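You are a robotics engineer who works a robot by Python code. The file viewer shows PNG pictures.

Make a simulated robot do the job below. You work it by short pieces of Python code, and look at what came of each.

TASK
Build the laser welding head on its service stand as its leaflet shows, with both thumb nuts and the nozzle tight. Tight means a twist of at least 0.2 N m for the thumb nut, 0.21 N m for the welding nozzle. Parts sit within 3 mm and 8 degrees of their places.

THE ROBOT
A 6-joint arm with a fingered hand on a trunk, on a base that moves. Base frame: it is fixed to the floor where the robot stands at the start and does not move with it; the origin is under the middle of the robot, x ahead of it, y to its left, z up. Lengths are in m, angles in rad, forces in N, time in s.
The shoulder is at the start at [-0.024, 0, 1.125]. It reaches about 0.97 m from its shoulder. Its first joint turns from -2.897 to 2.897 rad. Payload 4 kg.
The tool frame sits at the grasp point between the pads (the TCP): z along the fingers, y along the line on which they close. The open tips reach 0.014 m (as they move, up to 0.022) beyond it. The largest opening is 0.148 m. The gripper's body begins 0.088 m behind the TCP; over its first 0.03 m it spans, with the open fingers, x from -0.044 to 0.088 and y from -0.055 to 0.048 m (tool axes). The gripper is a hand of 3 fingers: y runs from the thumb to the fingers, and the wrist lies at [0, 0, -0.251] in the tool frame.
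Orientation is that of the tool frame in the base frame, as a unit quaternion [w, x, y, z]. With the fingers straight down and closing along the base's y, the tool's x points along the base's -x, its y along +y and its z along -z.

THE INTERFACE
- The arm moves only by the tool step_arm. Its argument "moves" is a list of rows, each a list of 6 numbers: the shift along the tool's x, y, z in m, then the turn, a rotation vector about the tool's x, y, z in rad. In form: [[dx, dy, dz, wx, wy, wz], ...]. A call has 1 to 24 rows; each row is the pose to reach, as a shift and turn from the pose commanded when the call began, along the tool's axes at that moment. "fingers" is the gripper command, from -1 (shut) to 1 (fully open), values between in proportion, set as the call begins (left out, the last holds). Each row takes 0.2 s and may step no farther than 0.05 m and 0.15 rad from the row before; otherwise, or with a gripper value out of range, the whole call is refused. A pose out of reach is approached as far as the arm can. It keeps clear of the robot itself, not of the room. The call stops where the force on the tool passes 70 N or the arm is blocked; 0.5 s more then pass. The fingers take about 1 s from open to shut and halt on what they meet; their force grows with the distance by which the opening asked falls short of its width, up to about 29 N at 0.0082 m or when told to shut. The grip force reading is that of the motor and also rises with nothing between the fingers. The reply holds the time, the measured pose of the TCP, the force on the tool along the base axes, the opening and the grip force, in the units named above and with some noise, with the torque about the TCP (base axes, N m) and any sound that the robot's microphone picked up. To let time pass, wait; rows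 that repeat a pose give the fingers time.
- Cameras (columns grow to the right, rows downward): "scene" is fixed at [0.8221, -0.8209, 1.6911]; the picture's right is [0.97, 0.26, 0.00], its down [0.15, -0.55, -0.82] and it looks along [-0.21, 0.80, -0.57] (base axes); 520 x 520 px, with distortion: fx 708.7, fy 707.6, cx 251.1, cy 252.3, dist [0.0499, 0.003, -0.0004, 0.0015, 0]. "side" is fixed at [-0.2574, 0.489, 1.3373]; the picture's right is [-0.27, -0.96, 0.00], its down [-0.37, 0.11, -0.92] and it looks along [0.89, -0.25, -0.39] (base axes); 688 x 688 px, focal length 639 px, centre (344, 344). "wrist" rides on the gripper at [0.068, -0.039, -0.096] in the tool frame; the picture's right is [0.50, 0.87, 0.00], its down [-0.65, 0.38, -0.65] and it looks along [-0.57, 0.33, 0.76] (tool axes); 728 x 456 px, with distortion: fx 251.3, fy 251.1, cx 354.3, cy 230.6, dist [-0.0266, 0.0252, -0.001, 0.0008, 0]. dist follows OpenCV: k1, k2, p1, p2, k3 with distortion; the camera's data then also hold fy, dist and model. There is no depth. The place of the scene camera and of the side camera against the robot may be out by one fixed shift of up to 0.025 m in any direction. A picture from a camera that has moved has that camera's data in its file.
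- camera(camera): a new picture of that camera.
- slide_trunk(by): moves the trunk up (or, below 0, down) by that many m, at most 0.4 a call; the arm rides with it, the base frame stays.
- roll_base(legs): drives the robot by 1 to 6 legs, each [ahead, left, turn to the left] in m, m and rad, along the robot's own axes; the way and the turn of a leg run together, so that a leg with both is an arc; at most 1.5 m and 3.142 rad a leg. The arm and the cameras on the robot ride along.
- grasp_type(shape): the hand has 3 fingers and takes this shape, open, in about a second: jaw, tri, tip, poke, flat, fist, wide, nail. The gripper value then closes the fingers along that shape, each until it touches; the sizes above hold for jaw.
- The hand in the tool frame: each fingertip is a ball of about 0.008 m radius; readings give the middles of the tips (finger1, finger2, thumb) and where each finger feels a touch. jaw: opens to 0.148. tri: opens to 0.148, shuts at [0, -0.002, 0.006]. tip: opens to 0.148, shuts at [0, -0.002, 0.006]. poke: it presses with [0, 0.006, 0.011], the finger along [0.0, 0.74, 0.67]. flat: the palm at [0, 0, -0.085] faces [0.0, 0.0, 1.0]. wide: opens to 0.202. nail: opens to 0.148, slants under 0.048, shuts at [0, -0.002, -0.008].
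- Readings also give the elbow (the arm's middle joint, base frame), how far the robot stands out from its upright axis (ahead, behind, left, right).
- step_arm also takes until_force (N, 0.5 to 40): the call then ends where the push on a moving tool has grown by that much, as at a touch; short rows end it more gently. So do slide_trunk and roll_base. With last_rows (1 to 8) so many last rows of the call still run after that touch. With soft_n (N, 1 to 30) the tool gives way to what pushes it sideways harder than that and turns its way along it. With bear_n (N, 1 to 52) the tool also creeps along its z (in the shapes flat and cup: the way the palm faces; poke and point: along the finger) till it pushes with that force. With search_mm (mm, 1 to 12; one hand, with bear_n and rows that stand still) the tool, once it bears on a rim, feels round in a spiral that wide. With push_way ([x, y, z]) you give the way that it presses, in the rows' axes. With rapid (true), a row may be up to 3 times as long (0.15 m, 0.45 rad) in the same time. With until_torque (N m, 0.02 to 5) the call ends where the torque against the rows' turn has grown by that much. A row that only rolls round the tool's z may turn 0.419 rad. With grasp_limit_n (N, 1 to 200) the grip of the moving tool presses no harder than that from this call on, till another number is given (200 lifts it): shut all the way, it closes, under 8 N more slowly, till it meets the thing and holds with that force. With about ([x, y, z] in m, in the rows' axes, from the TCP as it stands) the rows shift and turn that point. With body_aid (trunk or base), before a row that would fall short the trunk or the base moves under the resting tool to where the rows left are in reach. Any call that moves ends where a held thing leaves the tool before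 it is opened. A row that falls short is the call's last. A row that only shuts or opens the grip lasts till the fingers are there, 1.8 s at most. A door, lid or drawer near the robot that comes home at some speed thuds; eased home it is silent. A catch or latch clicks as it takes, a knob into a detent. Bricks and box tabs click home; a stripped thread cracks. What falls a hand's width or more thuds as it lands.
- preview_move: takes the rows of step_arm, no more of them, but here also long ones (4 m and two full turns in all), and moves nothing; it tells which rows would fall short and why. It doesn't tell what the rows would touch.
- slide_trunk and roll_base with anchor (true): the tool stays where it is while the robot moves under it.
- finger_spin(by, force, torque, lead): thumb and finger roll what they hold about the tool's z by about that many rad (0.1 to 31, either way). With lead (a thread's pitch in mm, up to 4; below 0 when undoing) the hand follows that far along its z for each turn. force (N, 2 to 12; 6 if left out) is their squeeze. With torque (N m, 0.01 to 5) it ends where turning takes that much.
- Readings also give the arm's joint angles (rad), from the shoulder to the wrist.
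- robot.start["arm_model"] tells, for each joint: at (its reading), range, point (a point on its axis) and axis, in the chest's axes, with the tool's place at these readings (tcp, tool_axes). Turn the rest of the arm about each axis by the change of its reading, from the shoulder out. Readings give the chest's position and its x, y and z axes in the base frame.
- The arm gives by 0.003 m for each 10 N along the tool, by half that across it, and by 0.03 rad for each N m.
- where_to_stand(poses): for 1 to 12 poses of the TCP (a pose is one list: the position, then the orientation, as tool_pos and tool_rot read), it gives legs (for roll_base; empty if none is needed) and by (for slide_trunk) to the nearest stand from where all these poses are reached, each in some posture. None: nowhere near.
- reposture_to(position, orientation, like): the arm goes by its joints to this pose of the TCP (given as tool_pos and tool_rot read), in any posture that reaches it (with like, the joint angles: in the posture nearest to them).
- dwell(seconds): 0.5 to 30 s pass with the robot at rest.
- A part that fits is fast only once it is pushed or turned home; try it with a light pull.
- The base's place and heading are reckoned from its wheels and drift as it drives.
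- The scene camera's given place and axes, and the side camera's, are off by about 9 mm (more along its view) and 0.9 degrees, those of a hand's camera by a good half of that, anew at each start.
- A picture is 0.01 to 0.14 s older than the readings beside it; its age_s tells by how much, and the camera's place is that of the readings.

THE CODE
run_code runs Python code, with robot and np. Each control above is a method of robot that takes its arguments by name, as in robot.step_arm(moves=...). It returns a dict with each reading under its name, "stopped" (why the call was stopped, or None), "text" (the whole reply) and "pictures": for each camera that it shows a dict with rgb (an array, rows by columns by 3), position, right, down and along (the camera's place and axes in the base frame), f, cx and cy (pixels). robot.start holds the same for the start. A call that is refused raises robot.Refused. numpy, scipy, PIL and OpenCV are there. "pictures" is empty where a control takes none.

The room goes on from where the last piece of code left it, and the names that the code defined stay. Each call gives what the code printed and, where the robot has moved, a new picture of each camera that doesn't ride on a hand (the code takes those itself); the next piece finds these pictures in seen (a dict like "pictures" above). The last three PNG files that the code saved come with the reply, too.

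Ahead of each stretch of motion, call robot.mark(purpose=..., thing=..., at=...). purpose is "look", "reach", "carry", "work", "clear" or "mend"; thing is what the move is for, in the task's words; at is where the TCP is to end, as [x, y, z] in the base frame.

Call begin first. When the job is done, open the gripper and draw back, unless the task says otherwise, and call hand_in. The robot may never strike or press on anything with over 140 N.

Request:
begin()

```text
The code runs in /workdir/runs/start0.
t: 0.0
tool_pos: [0.4191, -0.0576, 1.2099]
tool_rot: [0.0, 0.0, 1.0, 0.001]
force: [-0.1, 0.1, -0.6]
moment: [-0.02, -0.01, -0.01]
finger_gap: 0.1478
finger_force: 0.1
shape: jaw
fingertips: [[0.0704, 0.0407, 0.0057], [-0.0721, 0.0408, 0.0062], [0.0001, -0.0818, 0.0051]]
joint angles: [0.143, 0.038, 0.0, 1.59, 0.019, 1.381, -1.717]
elbow: [0.0771, -0.0055, 1.4875]
trunk travel left (down, up): [-0.275, 0.042]
robot x, y, heading: [-0.0007, -0.0035, 0.003]
stands out: [0.502, 0.278, 0.34, 0.26]
chest position: [-0.0544, 0.0001, 1.1293]
chest axes: [[0.9912, 0.0, -0.1322], [0.0, 1.0, 0.0], [0.1322, 0.0, 0.9912]]
at 0 s; pictures: scene, side
```

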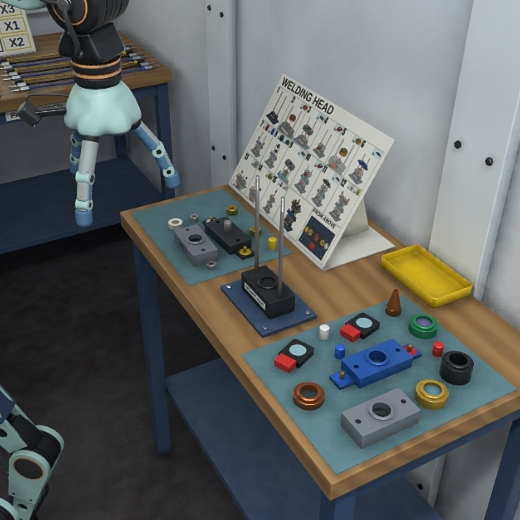

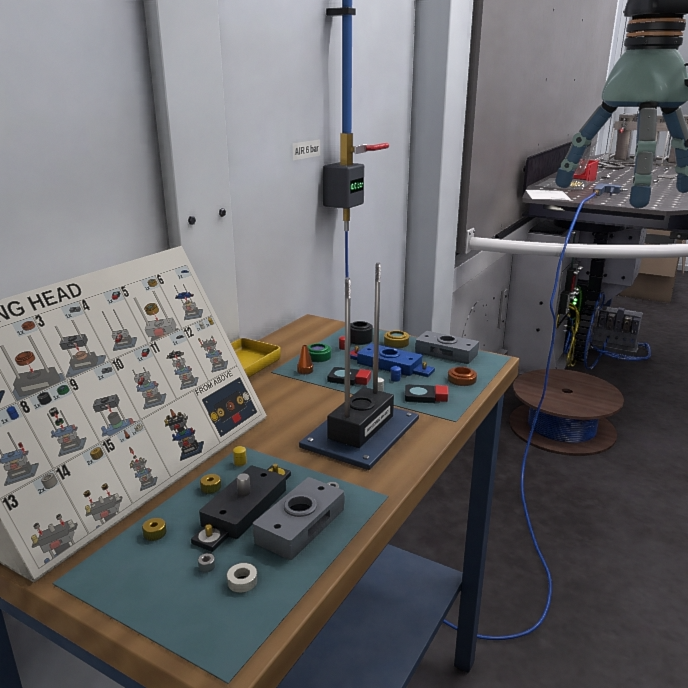

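```python
import numpy as np, cv2, json
from PIL import Image
print(robot.start.keys())
for k,v in robot.start.items():
    if k not in ('pictures','text'): print(k, v)
for c,p in robot.start['pictures'].items():
    print(c, {k:(v if k!='rgb' else v.shape) for k,v in p.items()})
r=robot.camera(camera='wrist')
print(r['text'])
p=r['pictures']['wrist']
print({k:(v if k!='rgb' else v.shape) for k,v in p.items()})
Image.fromarray(p['rgb']).save('w0.png')
def crop(img,x0,y0,x1,y1,s,name):
    im=Image.fromarray(img[y0:y1,x0:x1]).resize((int((x1-x0)*s),int((y1-y0)*s)),Image.LANCZOS); im.save(name)
crop(robot.start['pictures']['scene']['rgb'],220,60,410,280,5,'a.png')
crop(robot.start['pictures']['side']['rgb'],0,240,280,590,3.5,'b.png')
```

```text
dict_keys(['stopped', 'text', 't', 'tool_pos', 'tool_rot', 'force', 'moment', 'finger_gap', 'finger_force', 'shape', 'fingertips', 'joint angles', 'elbow', 'trunk travel left (down, up)', 'robot x, y, heading', 'stands out', 'chest position', 'chest axes', 'pictures', 'arm_model'])
stopped None
t 0.0
tool_pos [0.4191, -0.0576, 1.2099]
tool_rot [0.0, 0.0, 1.0, 0.001]
force [-0.1, 0.1, -0.6]
moment [-0.02, -0.01, -0.01]
finger_gap 0.1478
finger_force 0.1
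shape jaw
fingertips [[0.0704, 0.0407, 0.0057], [-0.0721, 0.0408, 0.0062], [0.0001, -0.0818, 0.0051]]
joint angles [0.143, 0.038, 0.0, 1.59, 0.019, 1.381, -1.717]
elbow [0.0771, -0.0055, 1.4875]
trunk travel left (down, up) [-0.275, 0.042]
robot x, y, heading [-0.0007, -0.0035, 0.003]
stands out [0.502, 0.278, 0.34, 0.26]
chest position [-0.0544, 0.0001, 1.1293]
chest axes [[0.9912, 0.0, -0.1322], [0.0, 1.0, 0.0], [0.1322, 0.0, 0.9912]]
arm_model {'at': [0.14364, 0.03822, 0.0, 1.59087, 0.01937, 1.38073, -1.71688], 'range': [[-2.86234, 2.86234], [-1.46608, 2.05949], [0.0, 0.0], [0.03491, 2.56563], [-2.86234, 2.86234], [-2.00713, 2.00713], [-3.00197, 3.00197]], 'point': [[0.03, 0.0, -0.1675], [0.03, 0.0, 0.0], [0.0343, -0.0006, 0.1122], [0.0818, -0.0075, 0.3727], [0.1933, -0.0236, 0.4042], [0.4254, -0.0572, 0.3905], [0.4347, -0.0572, 0.3211]], 'axis': [[0.0, 0.0, -1.0], [0.1431, 0.9897, 0.0], [0.0, 0.0, 0.0], [0.1431, 0.9897, 0.0], [0.988, -0.1429, -0.0583], [0.1442, 0.9894, 0.0193], [0.1328, 0.0, -0.9911]], 'slides': [False, False, False, False, False, False, False], 'tcp': [0.4587, -0.0572, 0.142], 'tool_axes': [[-0.9911, 0.0, -0.1328], [0.0, 1.0, 0.0], [0.1328, 0.0, -0.9911]]}
scene {'position': array([ 0.8221, -0.8209,  1.6911]), 'right': array([0.9665, 0.2567, 0.    ]), 'down': array([ 0.1457, -0.5484, -0.8234]), 'along': array([-0.2114,  0.7958, -0.5675]), 'f': 708.7, 'cx': 251.1, 'cy': 252.3, 'fy': 707.6, 'dist': array([ 0.0499,  0.003 , -0.0004,  0.0015,  0.    ]), 'model': 'radial', 'age_s': 0.093, 'rgb': (520, 520, 3)}
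wrist {'position': array([ 0.3529, -0.0968,  1.3046]), 'right': array([-5.011e-01,  8.654e-01,  2.000e-04]), 'down': array([0.6553, 0.3793, 0.6533]), 'along': array([ 0.5653,  0.3274, -0.7571]), 'f': 251.3, 'cx': 354.3, 'cy': 230.6, 'fy': 251.1, 'dist': array([-0.0266,  0.0252, -0.001 ,  0.0008,  0.    ]), 'model': 'radial', 'age_s': 0.101, 'rgb': (456, 728, 3)}
side {'position': array([-0.2574,  0.489 ,  1.3373]), 'right': array([-0.2716, -0.9624,  0.    ]), 'down': array([-0.3741,  0.1056, -0.9213]), 'along': array([ 0.8867, -0.2502, -0.3887]), 'f': 639.2, 'cx': 344.0, 'cy': 344.0, 'age_s': 0.1, 'rgb': (688, 688, 3)}
taken
{'position': array([ 0.3529, -0.0968,  1.3046]), 'right': array([-5.011e-01,  8.654e-01,  2.000e-04]), 'down': array([0.6553, 0.3793, 0.6533]), 'along': array([ 0.5653,  0.3274, -0.7571]), 'f': 251.3, 'cx': 354.3, 'cy': 230.6, 'fy': 251.1, 'dist': array([-0.0266,  0.0252, -0.001 ,  0.0008,  0.    ]), 'model': 'radial', 'age_s': 0.101, 'rgb': (456, 728, 3)}
at 0 s; pictures: w0.png, a.png, b.png
```

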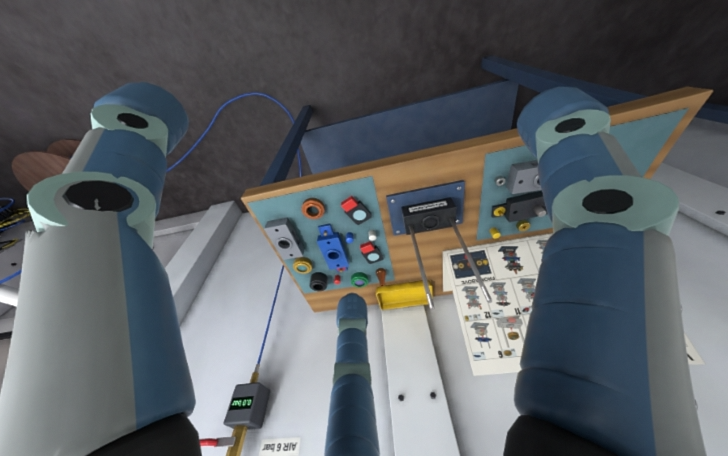

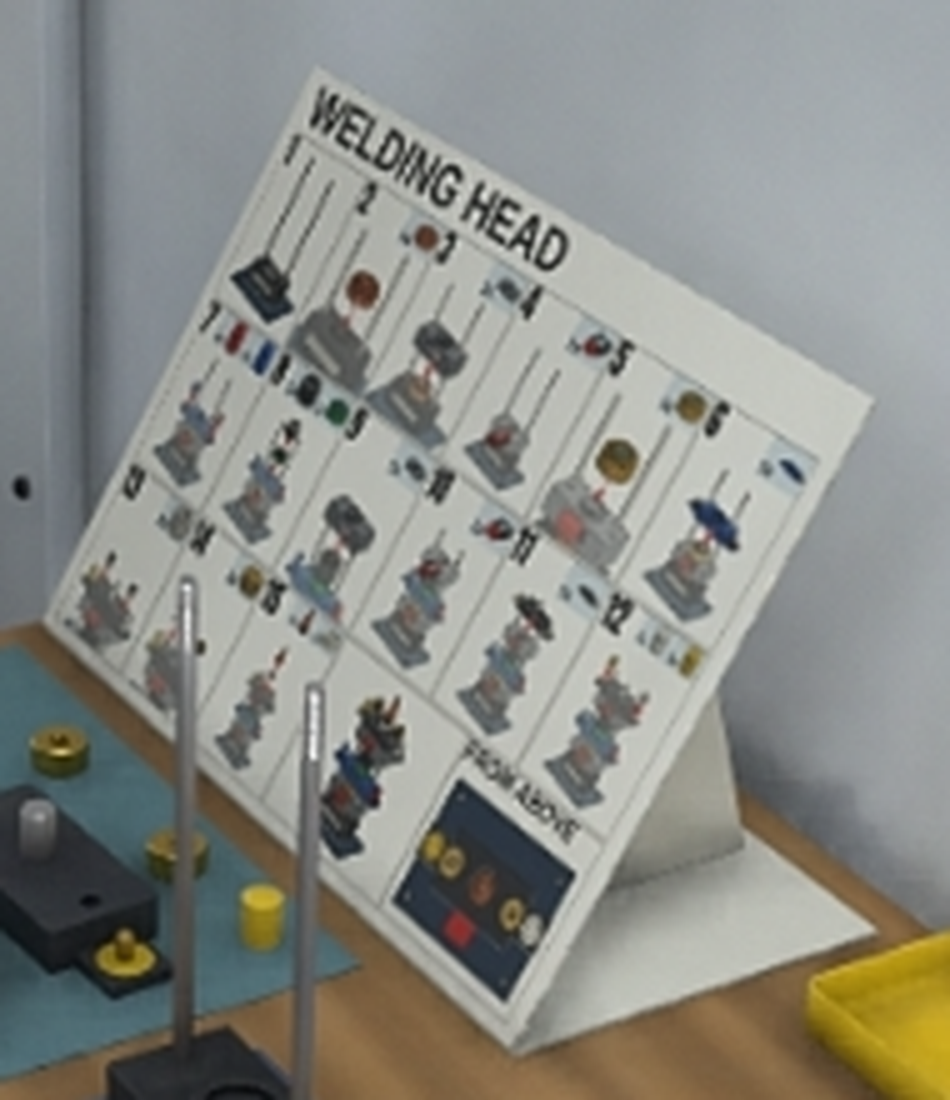

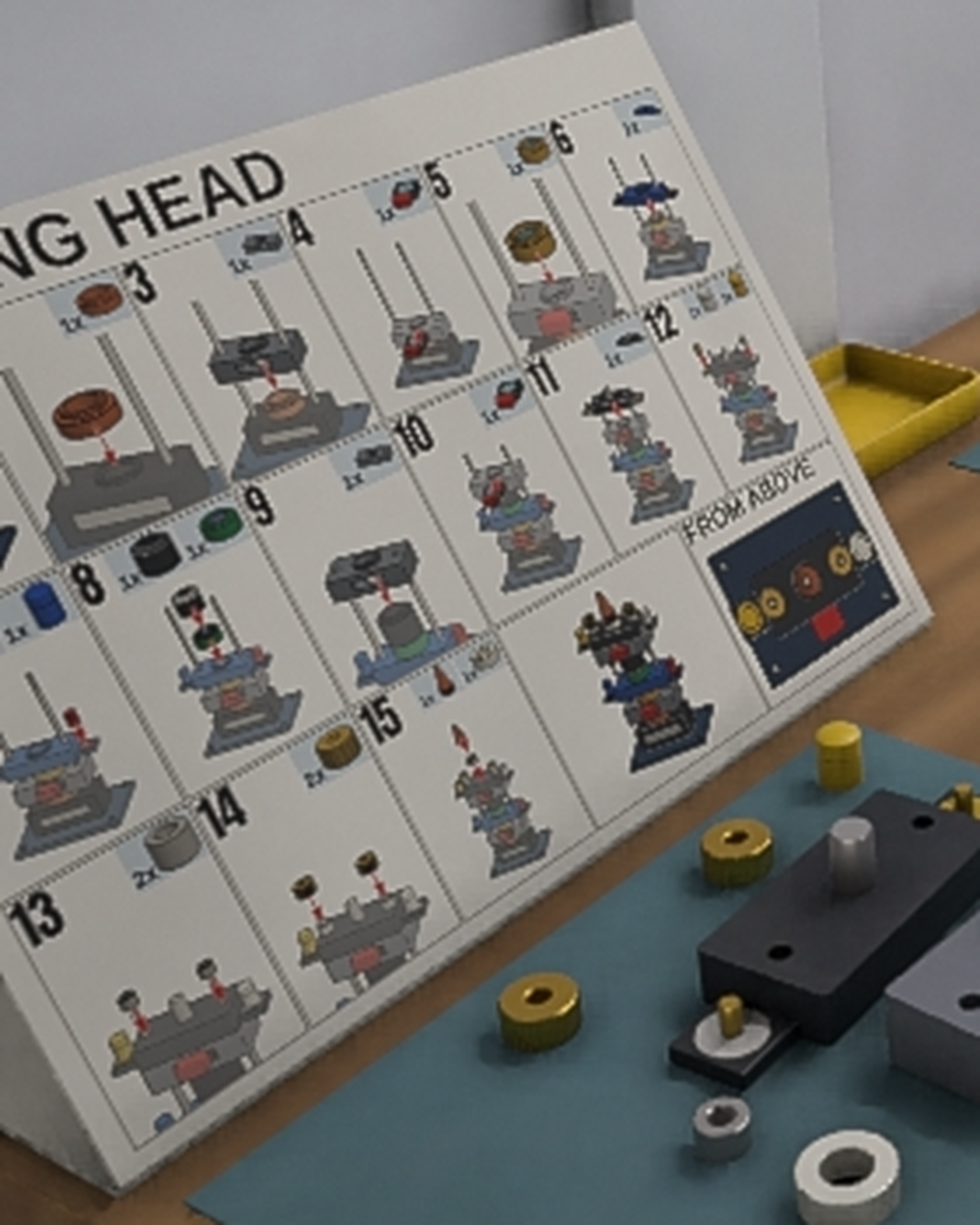

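```python
import time
def avg(cam,n=8):
    ims=[];
    for i in range(n):
        p=robot.camera(camera=cam)['pictures'][cam]; ims.append(p['rgb'].astype(np.float32))
    p=dict(p); p['rgb']=np.clip(np.mean(ims,0)+0.5,0,255).astype(np.uint8); p['sd']=np.std(ims,0).mean()
    return p
t0=time.time()
S0=avg('scene',12); D0=avg('side',12); W0=avg('wrist',12)
print(time.time()-t0, S0['sd'], D0['sd'], W0['sd'])
crop(S0['rgb'],235,275,495,475,4.5,'a.png')
crop(S0['rgb'],150,165,330,345,6,'b.png')
crop(D0['rgb'],270,250,510,480,5,'c.png')
```

```text
25.382452726364136 0.7276023 0.71595806 4.9226375
at 0 s; pictures: a.png, b.png, c.png
```

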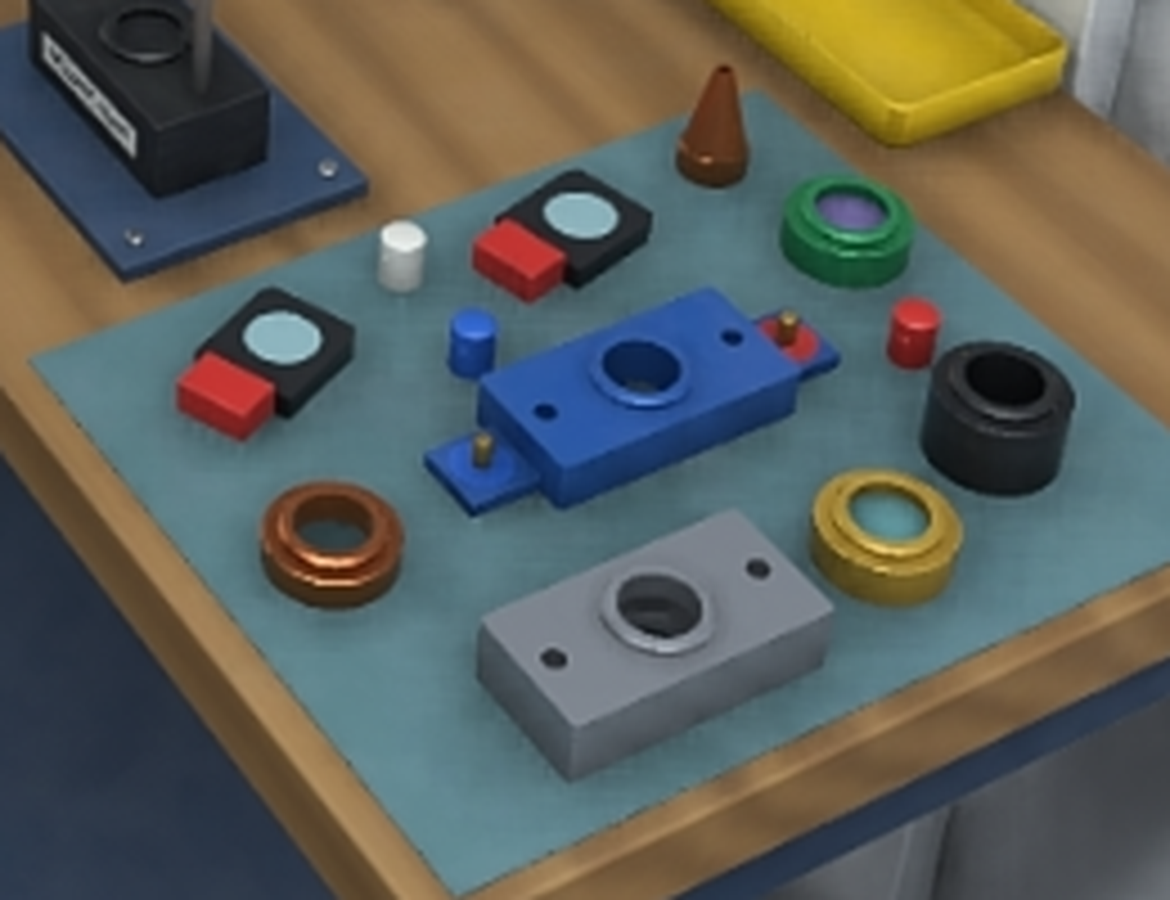

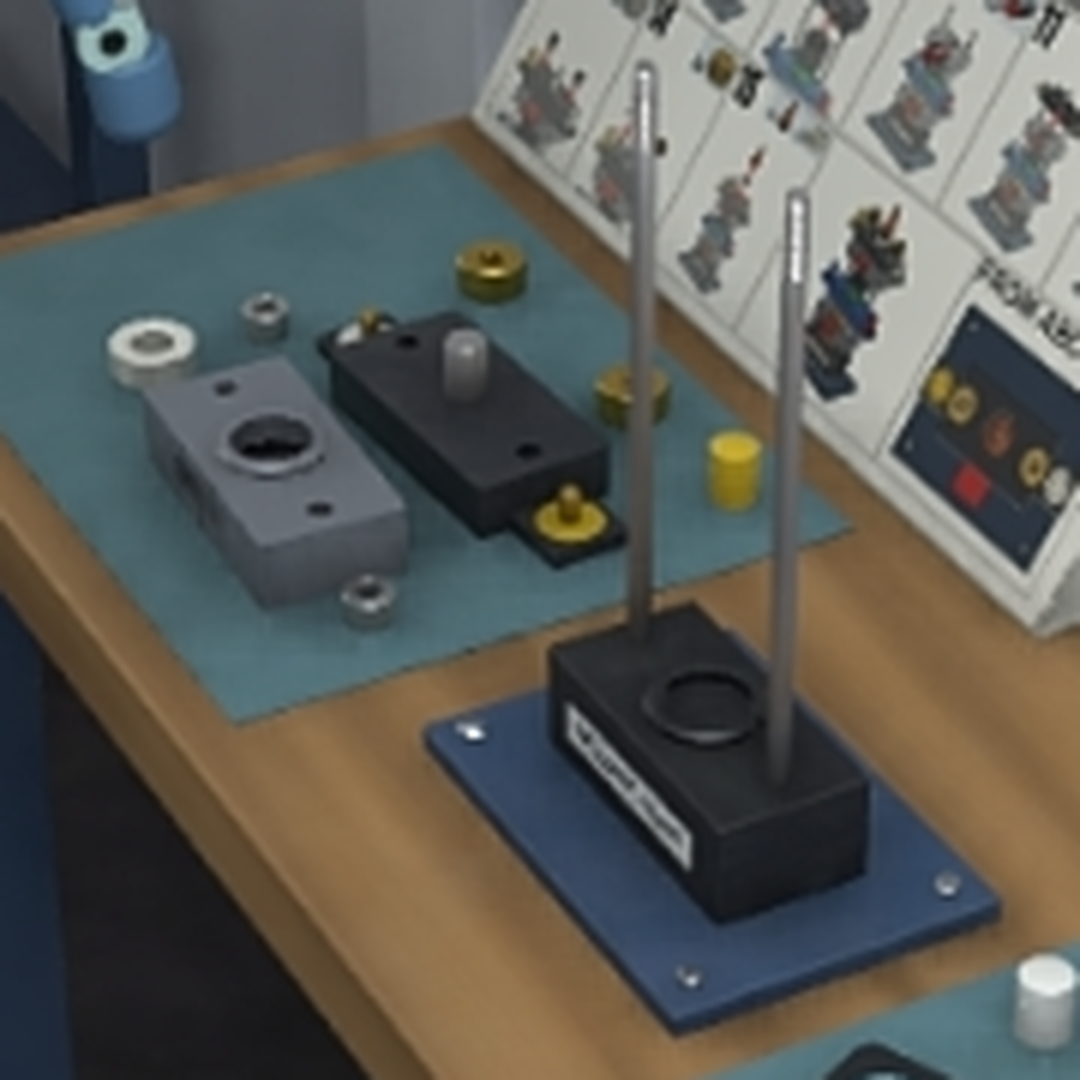

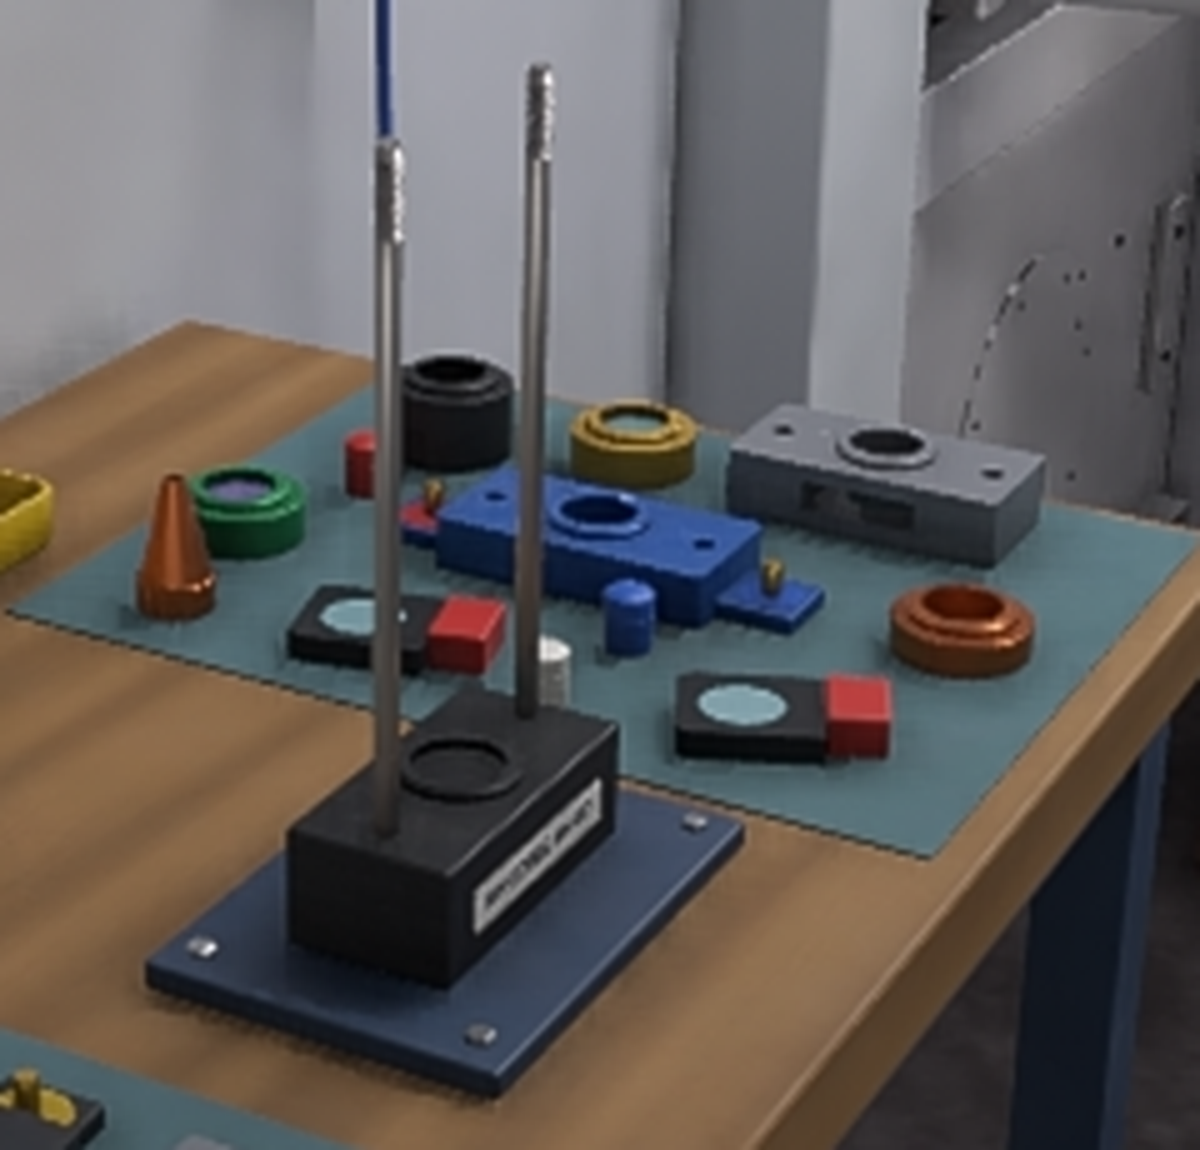

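```python
crop(D0['rgb'],0,255,215,410,6,'a.png')
crop(D0['rgb'],0,330,250,500,5,'b.png')
crop(D0['rgb'],0,370,260,590,5,'c.png')
```

```text
at 0 s; pictures: a.png, b.png, c.png
```

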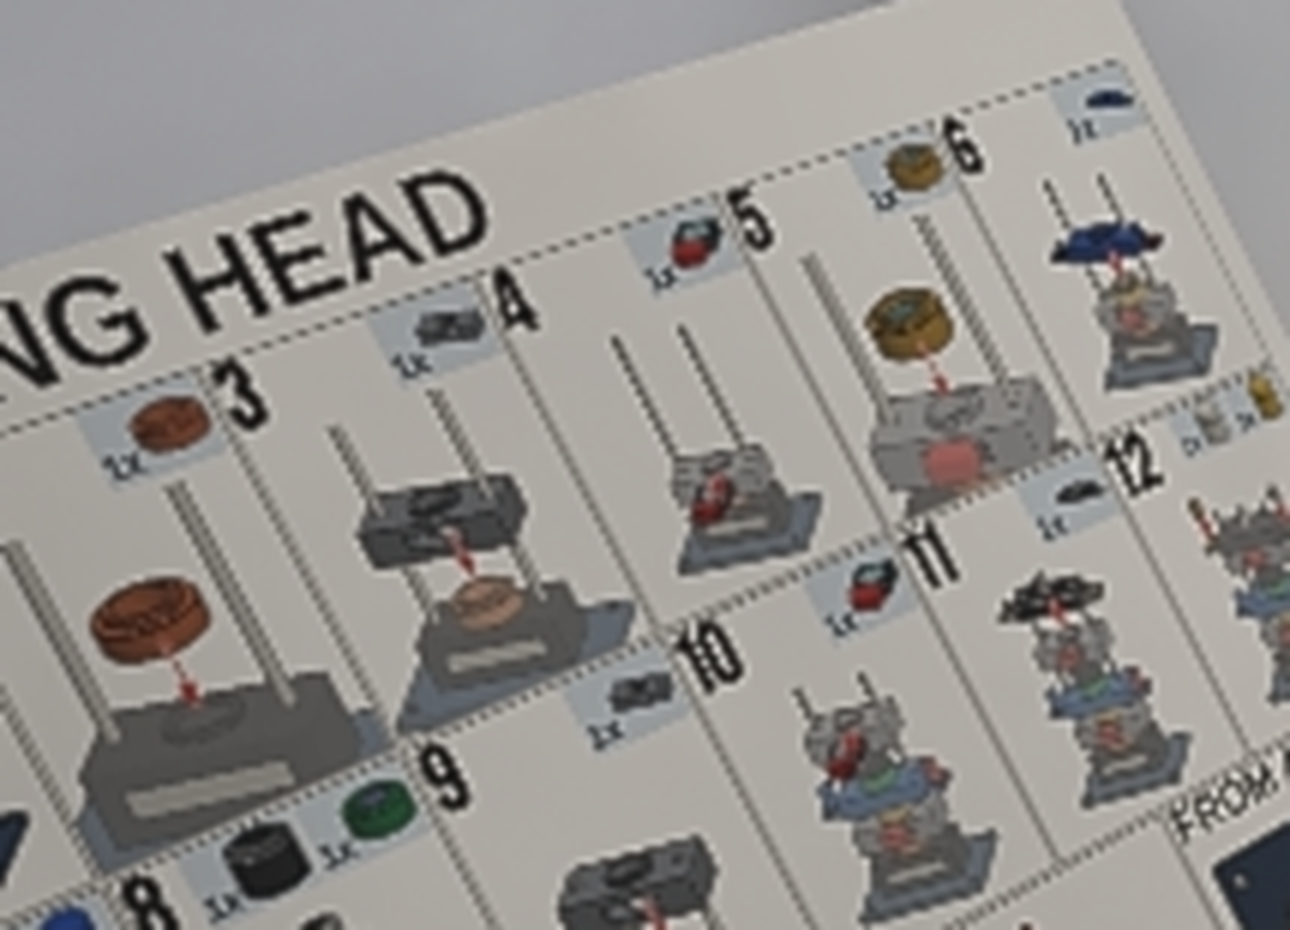

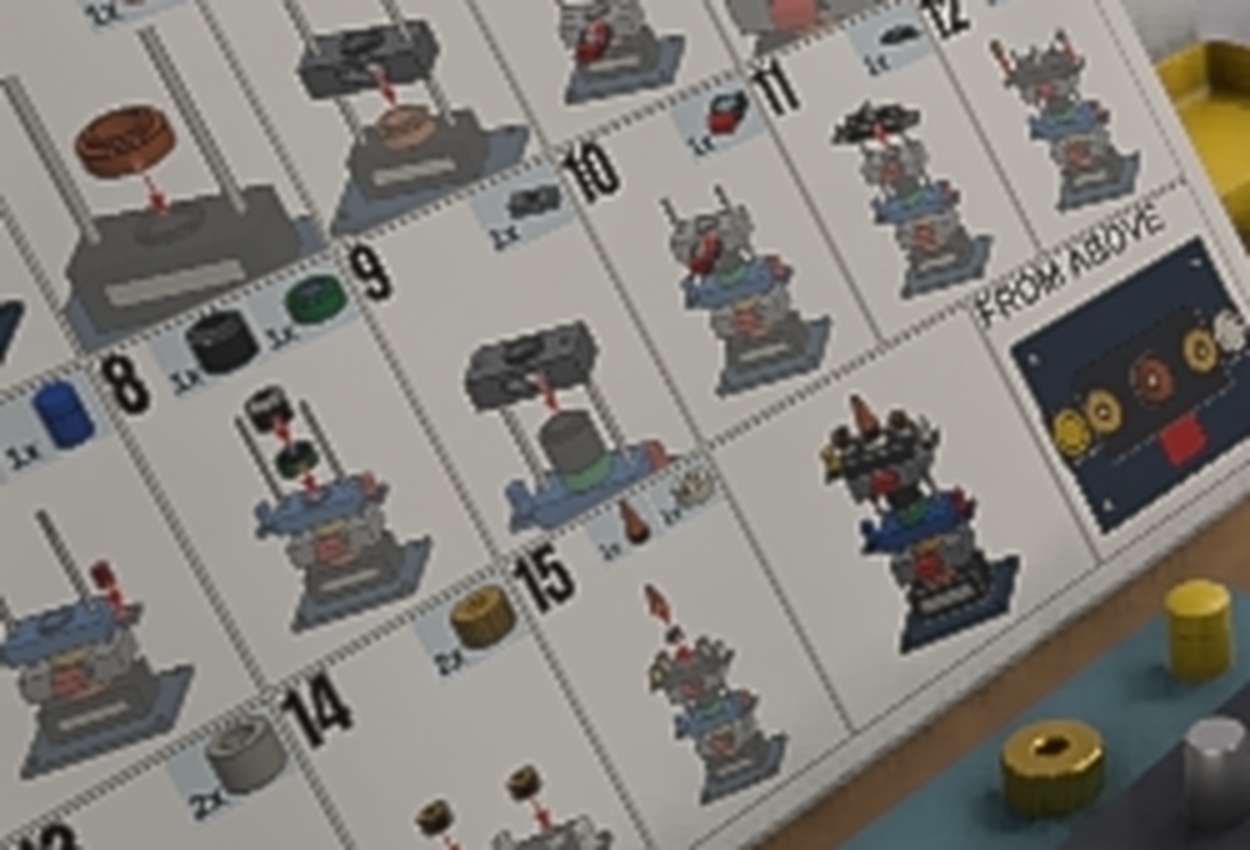

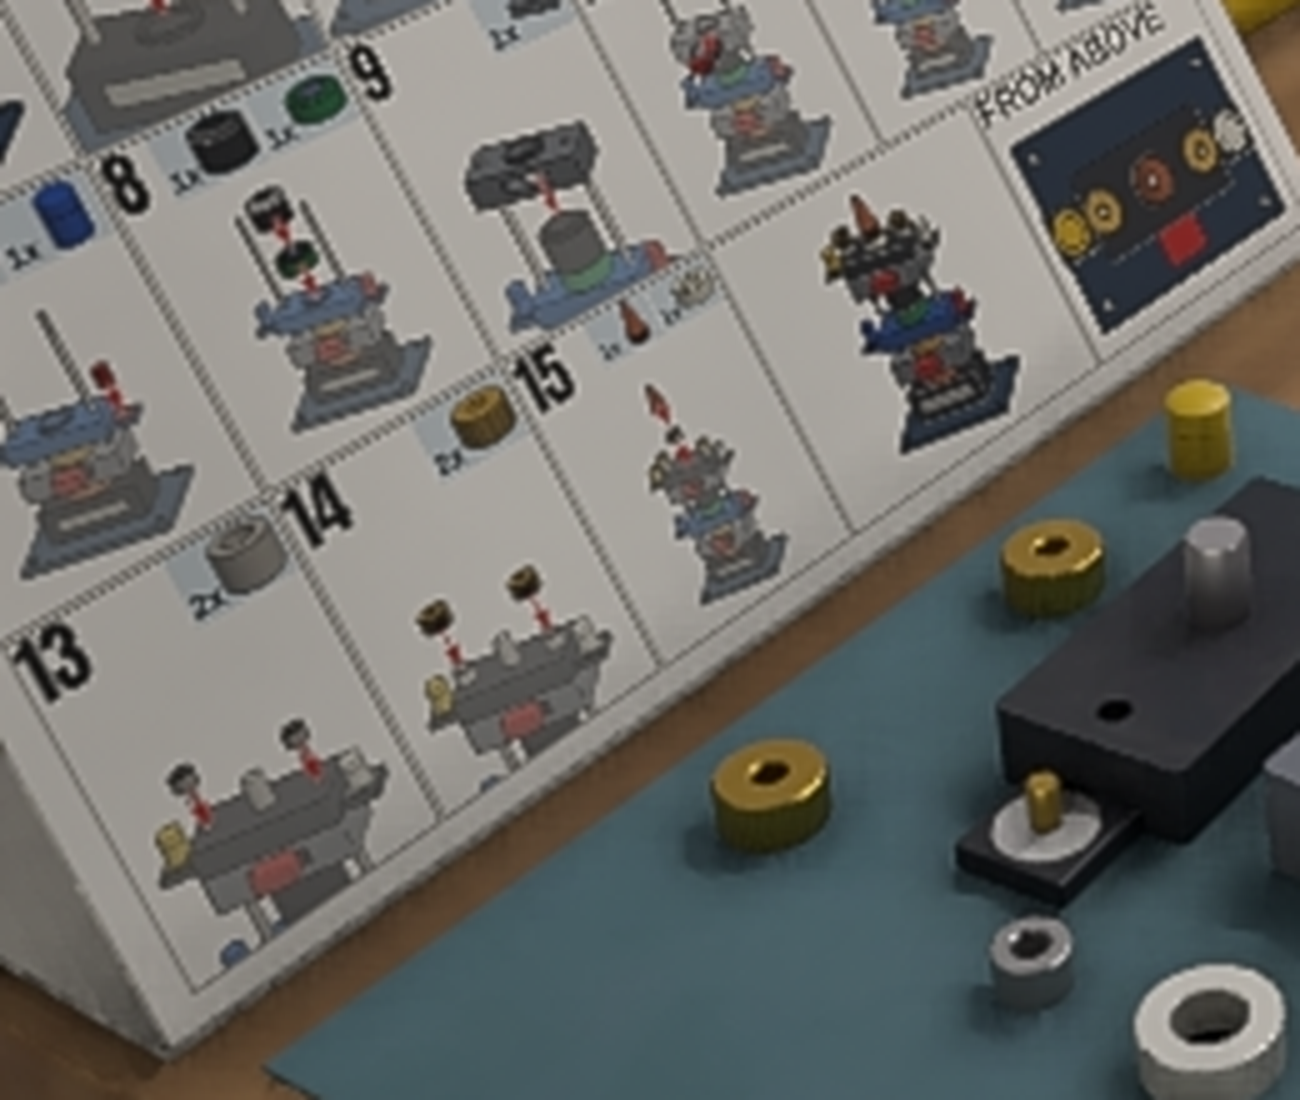

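```python
from scipy.spatial.transform import Rotation as Rot
from scipy.optimize import least_squares
np.set_printoptions(precision=4,suppress=True,linewidth=150)
def mkcam(p):
    R=np.array([p['right'],p['down'],p['along']],float).T
    U,_,Vt=np.linalg.svd(R); R=U@Vt
    return dict(R=R,t=np.array(p['position'],float),fx=p['f'],fy=p.get('fy',p['f']),cx=p['cx'],cy=p['cy'],dist=np.array(p.get('dist',np.zeros(5)),float))
def proj(c,P):
    P=np.asarray(P,float); q=(P-c['t'])@c['R']; x=q[...,0]/q[...,2]; y=q[...,1]/q[...,2]
    k1,k2,p1,p2,k3=c['dist']; r2=x*x+y*y; d=1+k1*r2+k2*r2**2+k3*r2**3
    xd=x*d+2*p1*x*y+p2*(r2+2*x*x); yd=y*d+p1*(r2+2*y*y)+2*p2*x*y
    return np.stack([c['fx']*xd+c['cx'],c['fy']*yd+c['cy']],-1)
def ray(c,uv):
    uv=np.asarray(uv,float); xd=(uv[...,0]-c['cx'])/c['fx']; yd=(uv[...,1]-c['cy'])/c['fy']; x,y=xd.copy(),yd.copy()
    k1,k2,p1,p2,k3=c['dist']
    for i in range(40):
        r2=x*x+y*y; d=1+k1*r2+k2*r2**2+k3*r2**3
        x=0.5*x+0.5*(xd-2*p1*x*y-p2*(r2+2*x*x))/d; y=0.5*y+0.5*(yd-p1*(r2+2*y*y)-2*p2*x*y)/d
    v=np.stack([x,y,np.ones_like(x)],-1)@c['R'].T
    return v/np.linalg.norm(v,axis=-1,keepdims=True)
def tri(obs):
    A=np.zeros((3,3));b=np.zeros(3)
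    for c,uv in obs:
        d=ray(c,uv); M=np.eye(3)-np.outer(d,d); A+=M; b+=M@c['t']
    P=np.linalg.solve(A,b)
    return P,[np.linalg.norm(np.cross(P-c['t'],ray(c,uv))) for c,uv in obs]
def onz(c,uv,z):
    d=ray(c,uv); return c['t']+d*((z-c['t'][2])/d[...,2])[...,None]
cS=mkcam(S0); cD=mkcam(D0); cW=mkcam(W0)
def un(x0,y0,s): return lambda u,v: np.array([x0+u/s-0.5,y0+v/s-0.5])
sb=un(150,165,6); sa=un(235,275,4.5); dc=un(270,250,5); dd=un(0,370,5)
pts={'rodLtop':(sb(646,65),dc(390,142)),'rodRtop':(sb(797,192),dc(540,67)),'rodLb':(sb(638,640),dc(385,833)),'rodRb':(sb(778,781),dc(527,713)),
'scrFL':(sb(470,731),dc(480,1034)),'scrFR':(sb(688,976),dc(695,820)),
'bFL':(sb(550,650),dc(445,872)),'bFR':(sb(722,832),dc(617,725)),'bBR':(sb(868,778),dc(465,688)),'bBL':(sb(695,603),dc(288,830)),'ring':(sb(705,703),dc(461,765)),
'g1h1':(sa(553,657),dc(993,472)),'g1h2':(sa(758,568),dc(783,429)),'bh1':(sa(545,411),dc(704,543)),'bh2':(sa(732,337),dc(494,496)),
'noz':(sa(724,69),dc(174,477)),'matR_FL':(sa(30,360),dc(930,857)),'matR_BL':(sa(755,88),dc(5,611)),'matR_FR':(sa(458,893),dc(1195,532)),
'cu':(sa(333,519),dc(963,603)),'gold':(sa(889,509),dc(635,417)),'green':(sa(850,206),dc(243,484)),'black':(sa(1003,376),dc(450,370)),
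'dr1':(sa(282,336),dc(742,704)),'dr2':(sa(581,215),dc(362,616)),
'nut1':(sb(491,260),dd(770,772)),'nut2':(sb(632,384),dd(1052,545)),'ycap':(sb(734,445),dd(1197,398)),'stud':(sb(465,340),dd(1217,536)),'bush1':(sb(265,305),dd(1031,942)),'wring':(sb(151,342),dd(1210,1015)),'matL_BR':(sb(853,527),dd(1240,385)),'matL_BL':(sb(443,143),dd(265,1067))}
P0={}
for k,(a,b) in pts.items():
    P,e=tri([(cS,a),(cD,b)]); P0[k]=P; print(k,P,np.round(e[0]*2000,1), proj(cW,P).round(1))
crop(W0['rgb'],235,160,565,320,4,'a.png')
crop(D0['rgb'],130,440,400,680,4.5,'b.png')
```

```text
rodLtop [0.5445 0.2598 1.0854] 6.4 [490.1 305.6]
rodRtop [0.6044 0.1971 1.0857] 7.0 [433.7 313. ]
rodLb [0.5421 0.2617 0.873 ] 5.8 [452.3 220.6]
rodRb [0.603  0.1979 0.8744] 7.4 [412.1 228.2]
scrFL [0.4879 0.249  0.8346] 5.9 [460.6 190.4]
scrFR [0.5877 0.1452 0.8357] 7.0 [394.9 203.7]
bFL [0.5157 0.2508 0.8722] 4.7 [457.3 209.9]
bFR [0.5915 0.1717 0.8721] 7.3 [405.8 219.5]
bBR [0.6293 0.2101 0.872 ] 6.7 [408.9 237. ]
bBL [0.5546 0.2883 0.8715] 6.2 [456.7 228.5]
ring [0.5721 0.2293 0.8761] 7.0 [432.2 224.9]
g1h1 [ 0.7841 -0.0532  0.8553] 7.9 [279.6 232.9]
g1h2 [0.8485 0.0076 0.8547] 6.9 [293.8 257.5]
bh1 [0.765  0.0737 0.8484] 6.8 [330.9 245.1]
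bh2 [0.8294 0.1351 0.8476] 5.2 [340.4 267.5]
noz [0.8111 0.2653 0.8779] 4.7 [384.3 287.4]
matR_FL [0.5628 0.0743 0.825 ] 8.3 [374.3 178.9]
matR_BL [0.8251 0.328  0.8243] 3.4 [397.  281.6]
matR_FR [ 0.7667 -0.1347  0.8267] 6.7 [251.3 206.8]
cu [0.6976 0.0003 0.8452] 8.8 [315.5 214.2]
gold [0.8917 0.0549 0.8486] 7.3 [304.6 271. ]
green [0.8683 0.2261 0.8476] 5.9 [361.4 285.1]
black [0.9284 0.1228 0.8623] 5.5 [320.6 289.2]
dr1 [0.6586 0.1009 0.8368] 7.6 [361.9 217.8]
dr2 [0.763  0.207  0.8357] 5.3 [375.3 259. ]
nut1 [0.4116 0.5412 0.8361] 2.9 [573.6 219.7]
nut2 [0.4876 0.4674 0.837 ] 2.9 [525.3 229.2]
ycap [0.5368 0.4222 0.8462] 4.4 [498.1 237.7]
stud [0.4339 0.4291 0.8695] 5.8 [543.6 216. ]
bush1 [0.3366 0.4858 0.8355] 5.6 [594.2 185.4]
wring [0.3031 0.45   0.8351] 5.9 [602.1 164.8]
matL_BR [0.5819 0.4076 0.8243] 12.2 [476.6 241. ]
matL_BL [0.3586 0.6511 0.8205] 3.3 [618.7 218.5]
at 0 s; pictures: a.png, b.png
```

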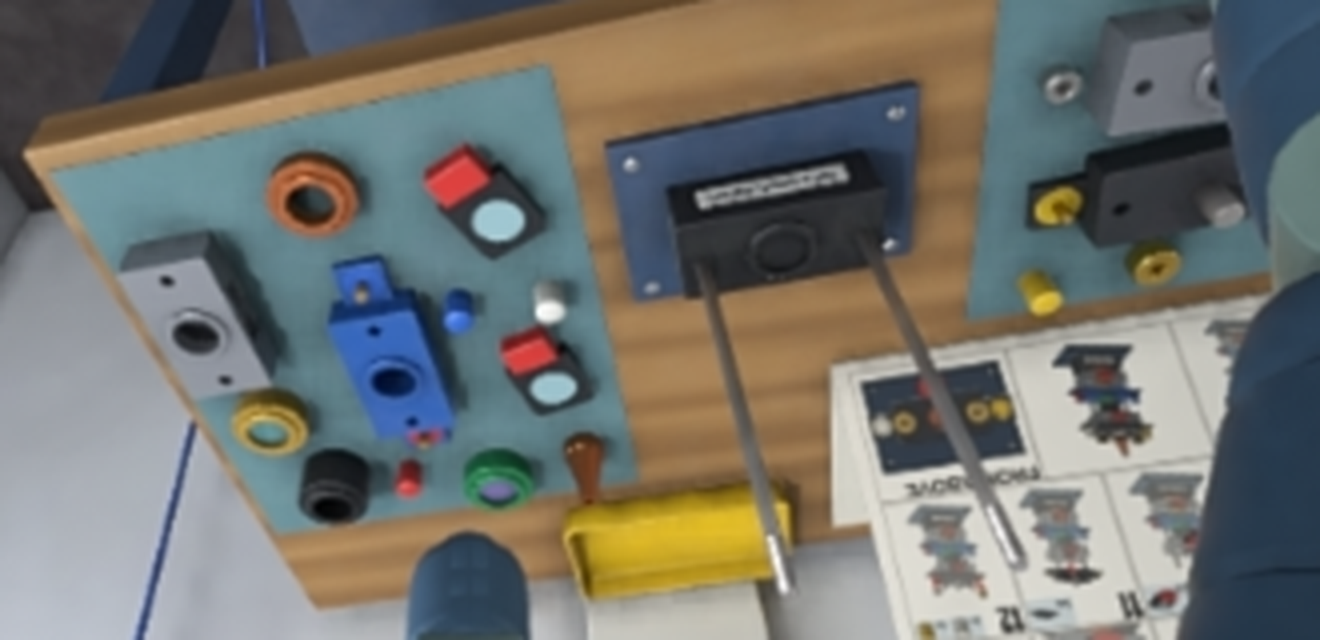

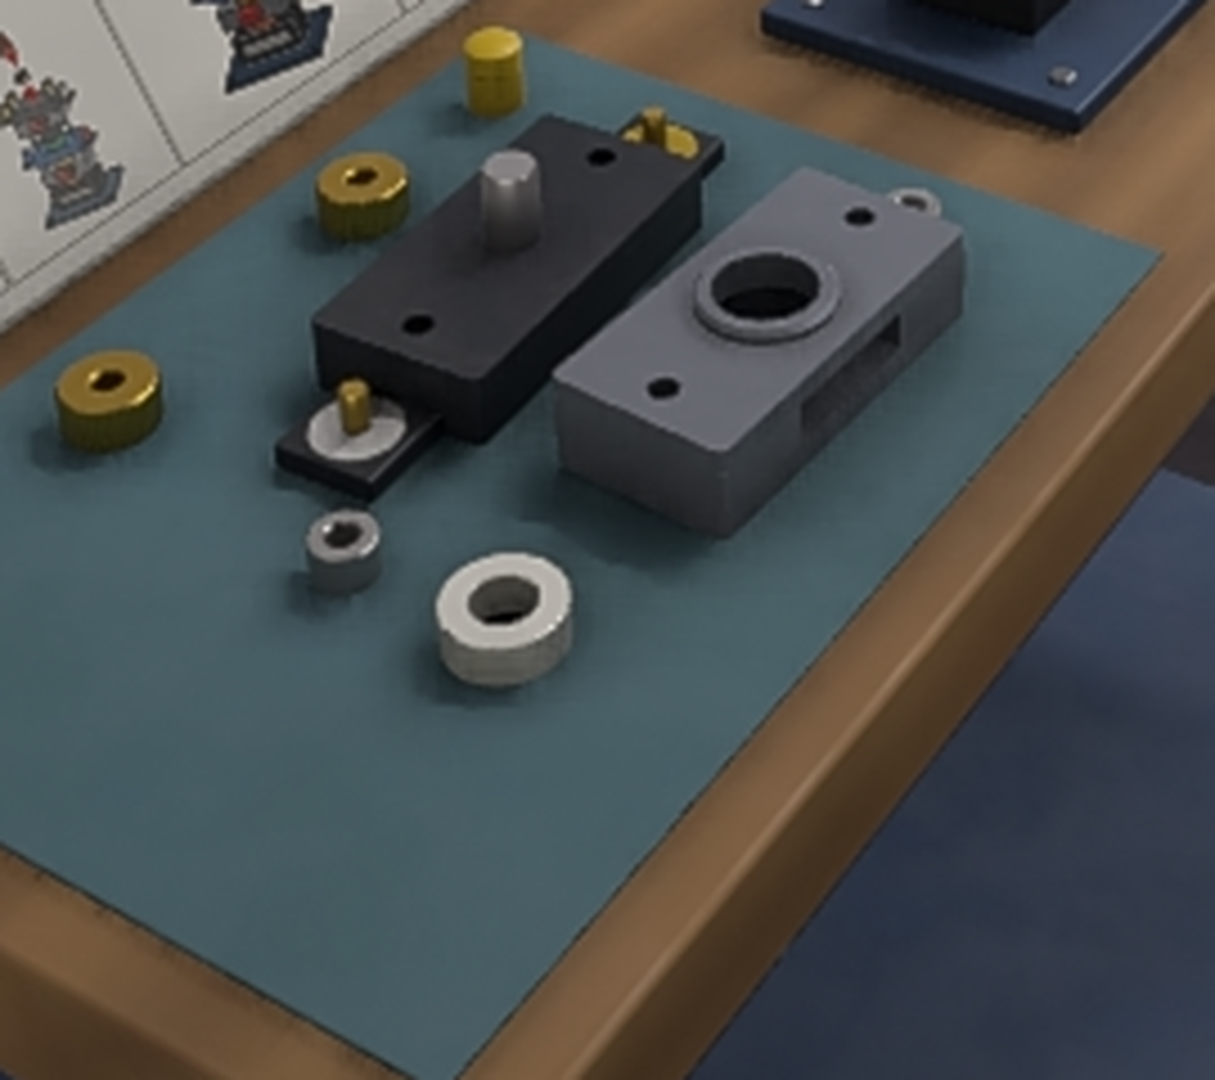

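```python
def qR(q): return Rot.from_quat([q[1],q[2],q[3],q[0]]).as_matrix()
def Rq(R):
    q=Rot.from_matrix(R).as_quat(); return [q[3],q[0],q[1],q[2]]
from PIL import ImageDraw
def view(img,x0,y0,x1,y1,s,name,marks=None,lines=None,gain=1.0,gamma=1.0,grid=0):
    x0,y0=max(int(x0),0),max(int(y0),0); x1=min(int(x1),img.shape[1]); y1=min(int(y1),img.shape[0])
    a=img[y0:y1,x0:x1].astype(np.float32)/255
    a=np.clip((a*gain)**gamma,0,1)*255
    im=Image.fromarray(a.astype(np.uint8)).resize((int((x1-x0)*s),int((y1-y0)*s)),Image.BICUBIC)
    d=ImageDraw.Draw(im)
    T=lambda uv:((uv[0]-x0+0.5)*s,(uv[1]-y0+0.5)*s)
    if grid:
        for x in range((x0//grid+1)*grid,x1,grid):
            u=T((x,0))[0]; d.line([(u,0),(u,8)],fill=(255,255,0)); d.text((u+2,8),str(x),fill=(255,255,0))
        for y in range((y0//grid+1)*grid,y1,grid):
            v=T((0,y))[1]; d.line([(0,v),(8,v)],fill=(255,255,0)); d.text((10,v-4),str(y),fill=(255,255,0))
    for m in (marks if marks is not None else []):
        u,v=T(m); d.line([(u-5,v),(u+5,v)],fill=(255,0,255)); d.line([(u,v-5),(u,v+5)],fill=(255,0,255))
    for L in (lines if lines is not None else []):
        d.line([T(q) for q in L],fill=(255,255,0),width=1)
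    if name: im.save(name)
    return im
st=robot.start; Rt=qR(st['tool_rot']); pt=np.array(st['tool_pos'])
tips=np.array(st['fingertips'])@Rt.T+pt
ax=np.array([pt+Rt@np.array([0,0,z]) for z in (0,-0.088,-0.136,-0.251)])
view(S0['rgb'],0,0,200,240,5,'a.png',marks=list(proj(cS,tips))+list(proj(cS,ax))+[proj(cS,cW['t'])])
view(D0['rgb'],540,0,688,220,5,'b.png',marks=list(proj(cD,tips))+list(proj(cD,ax)))
view(W0['rgb'],0,0,728,456,1.7,'c.png',marks=list(proj(cW,tips))+[proj(cW,pt)])
```

```text
at 0 s; pictures: a.png, b.png, c.png
```

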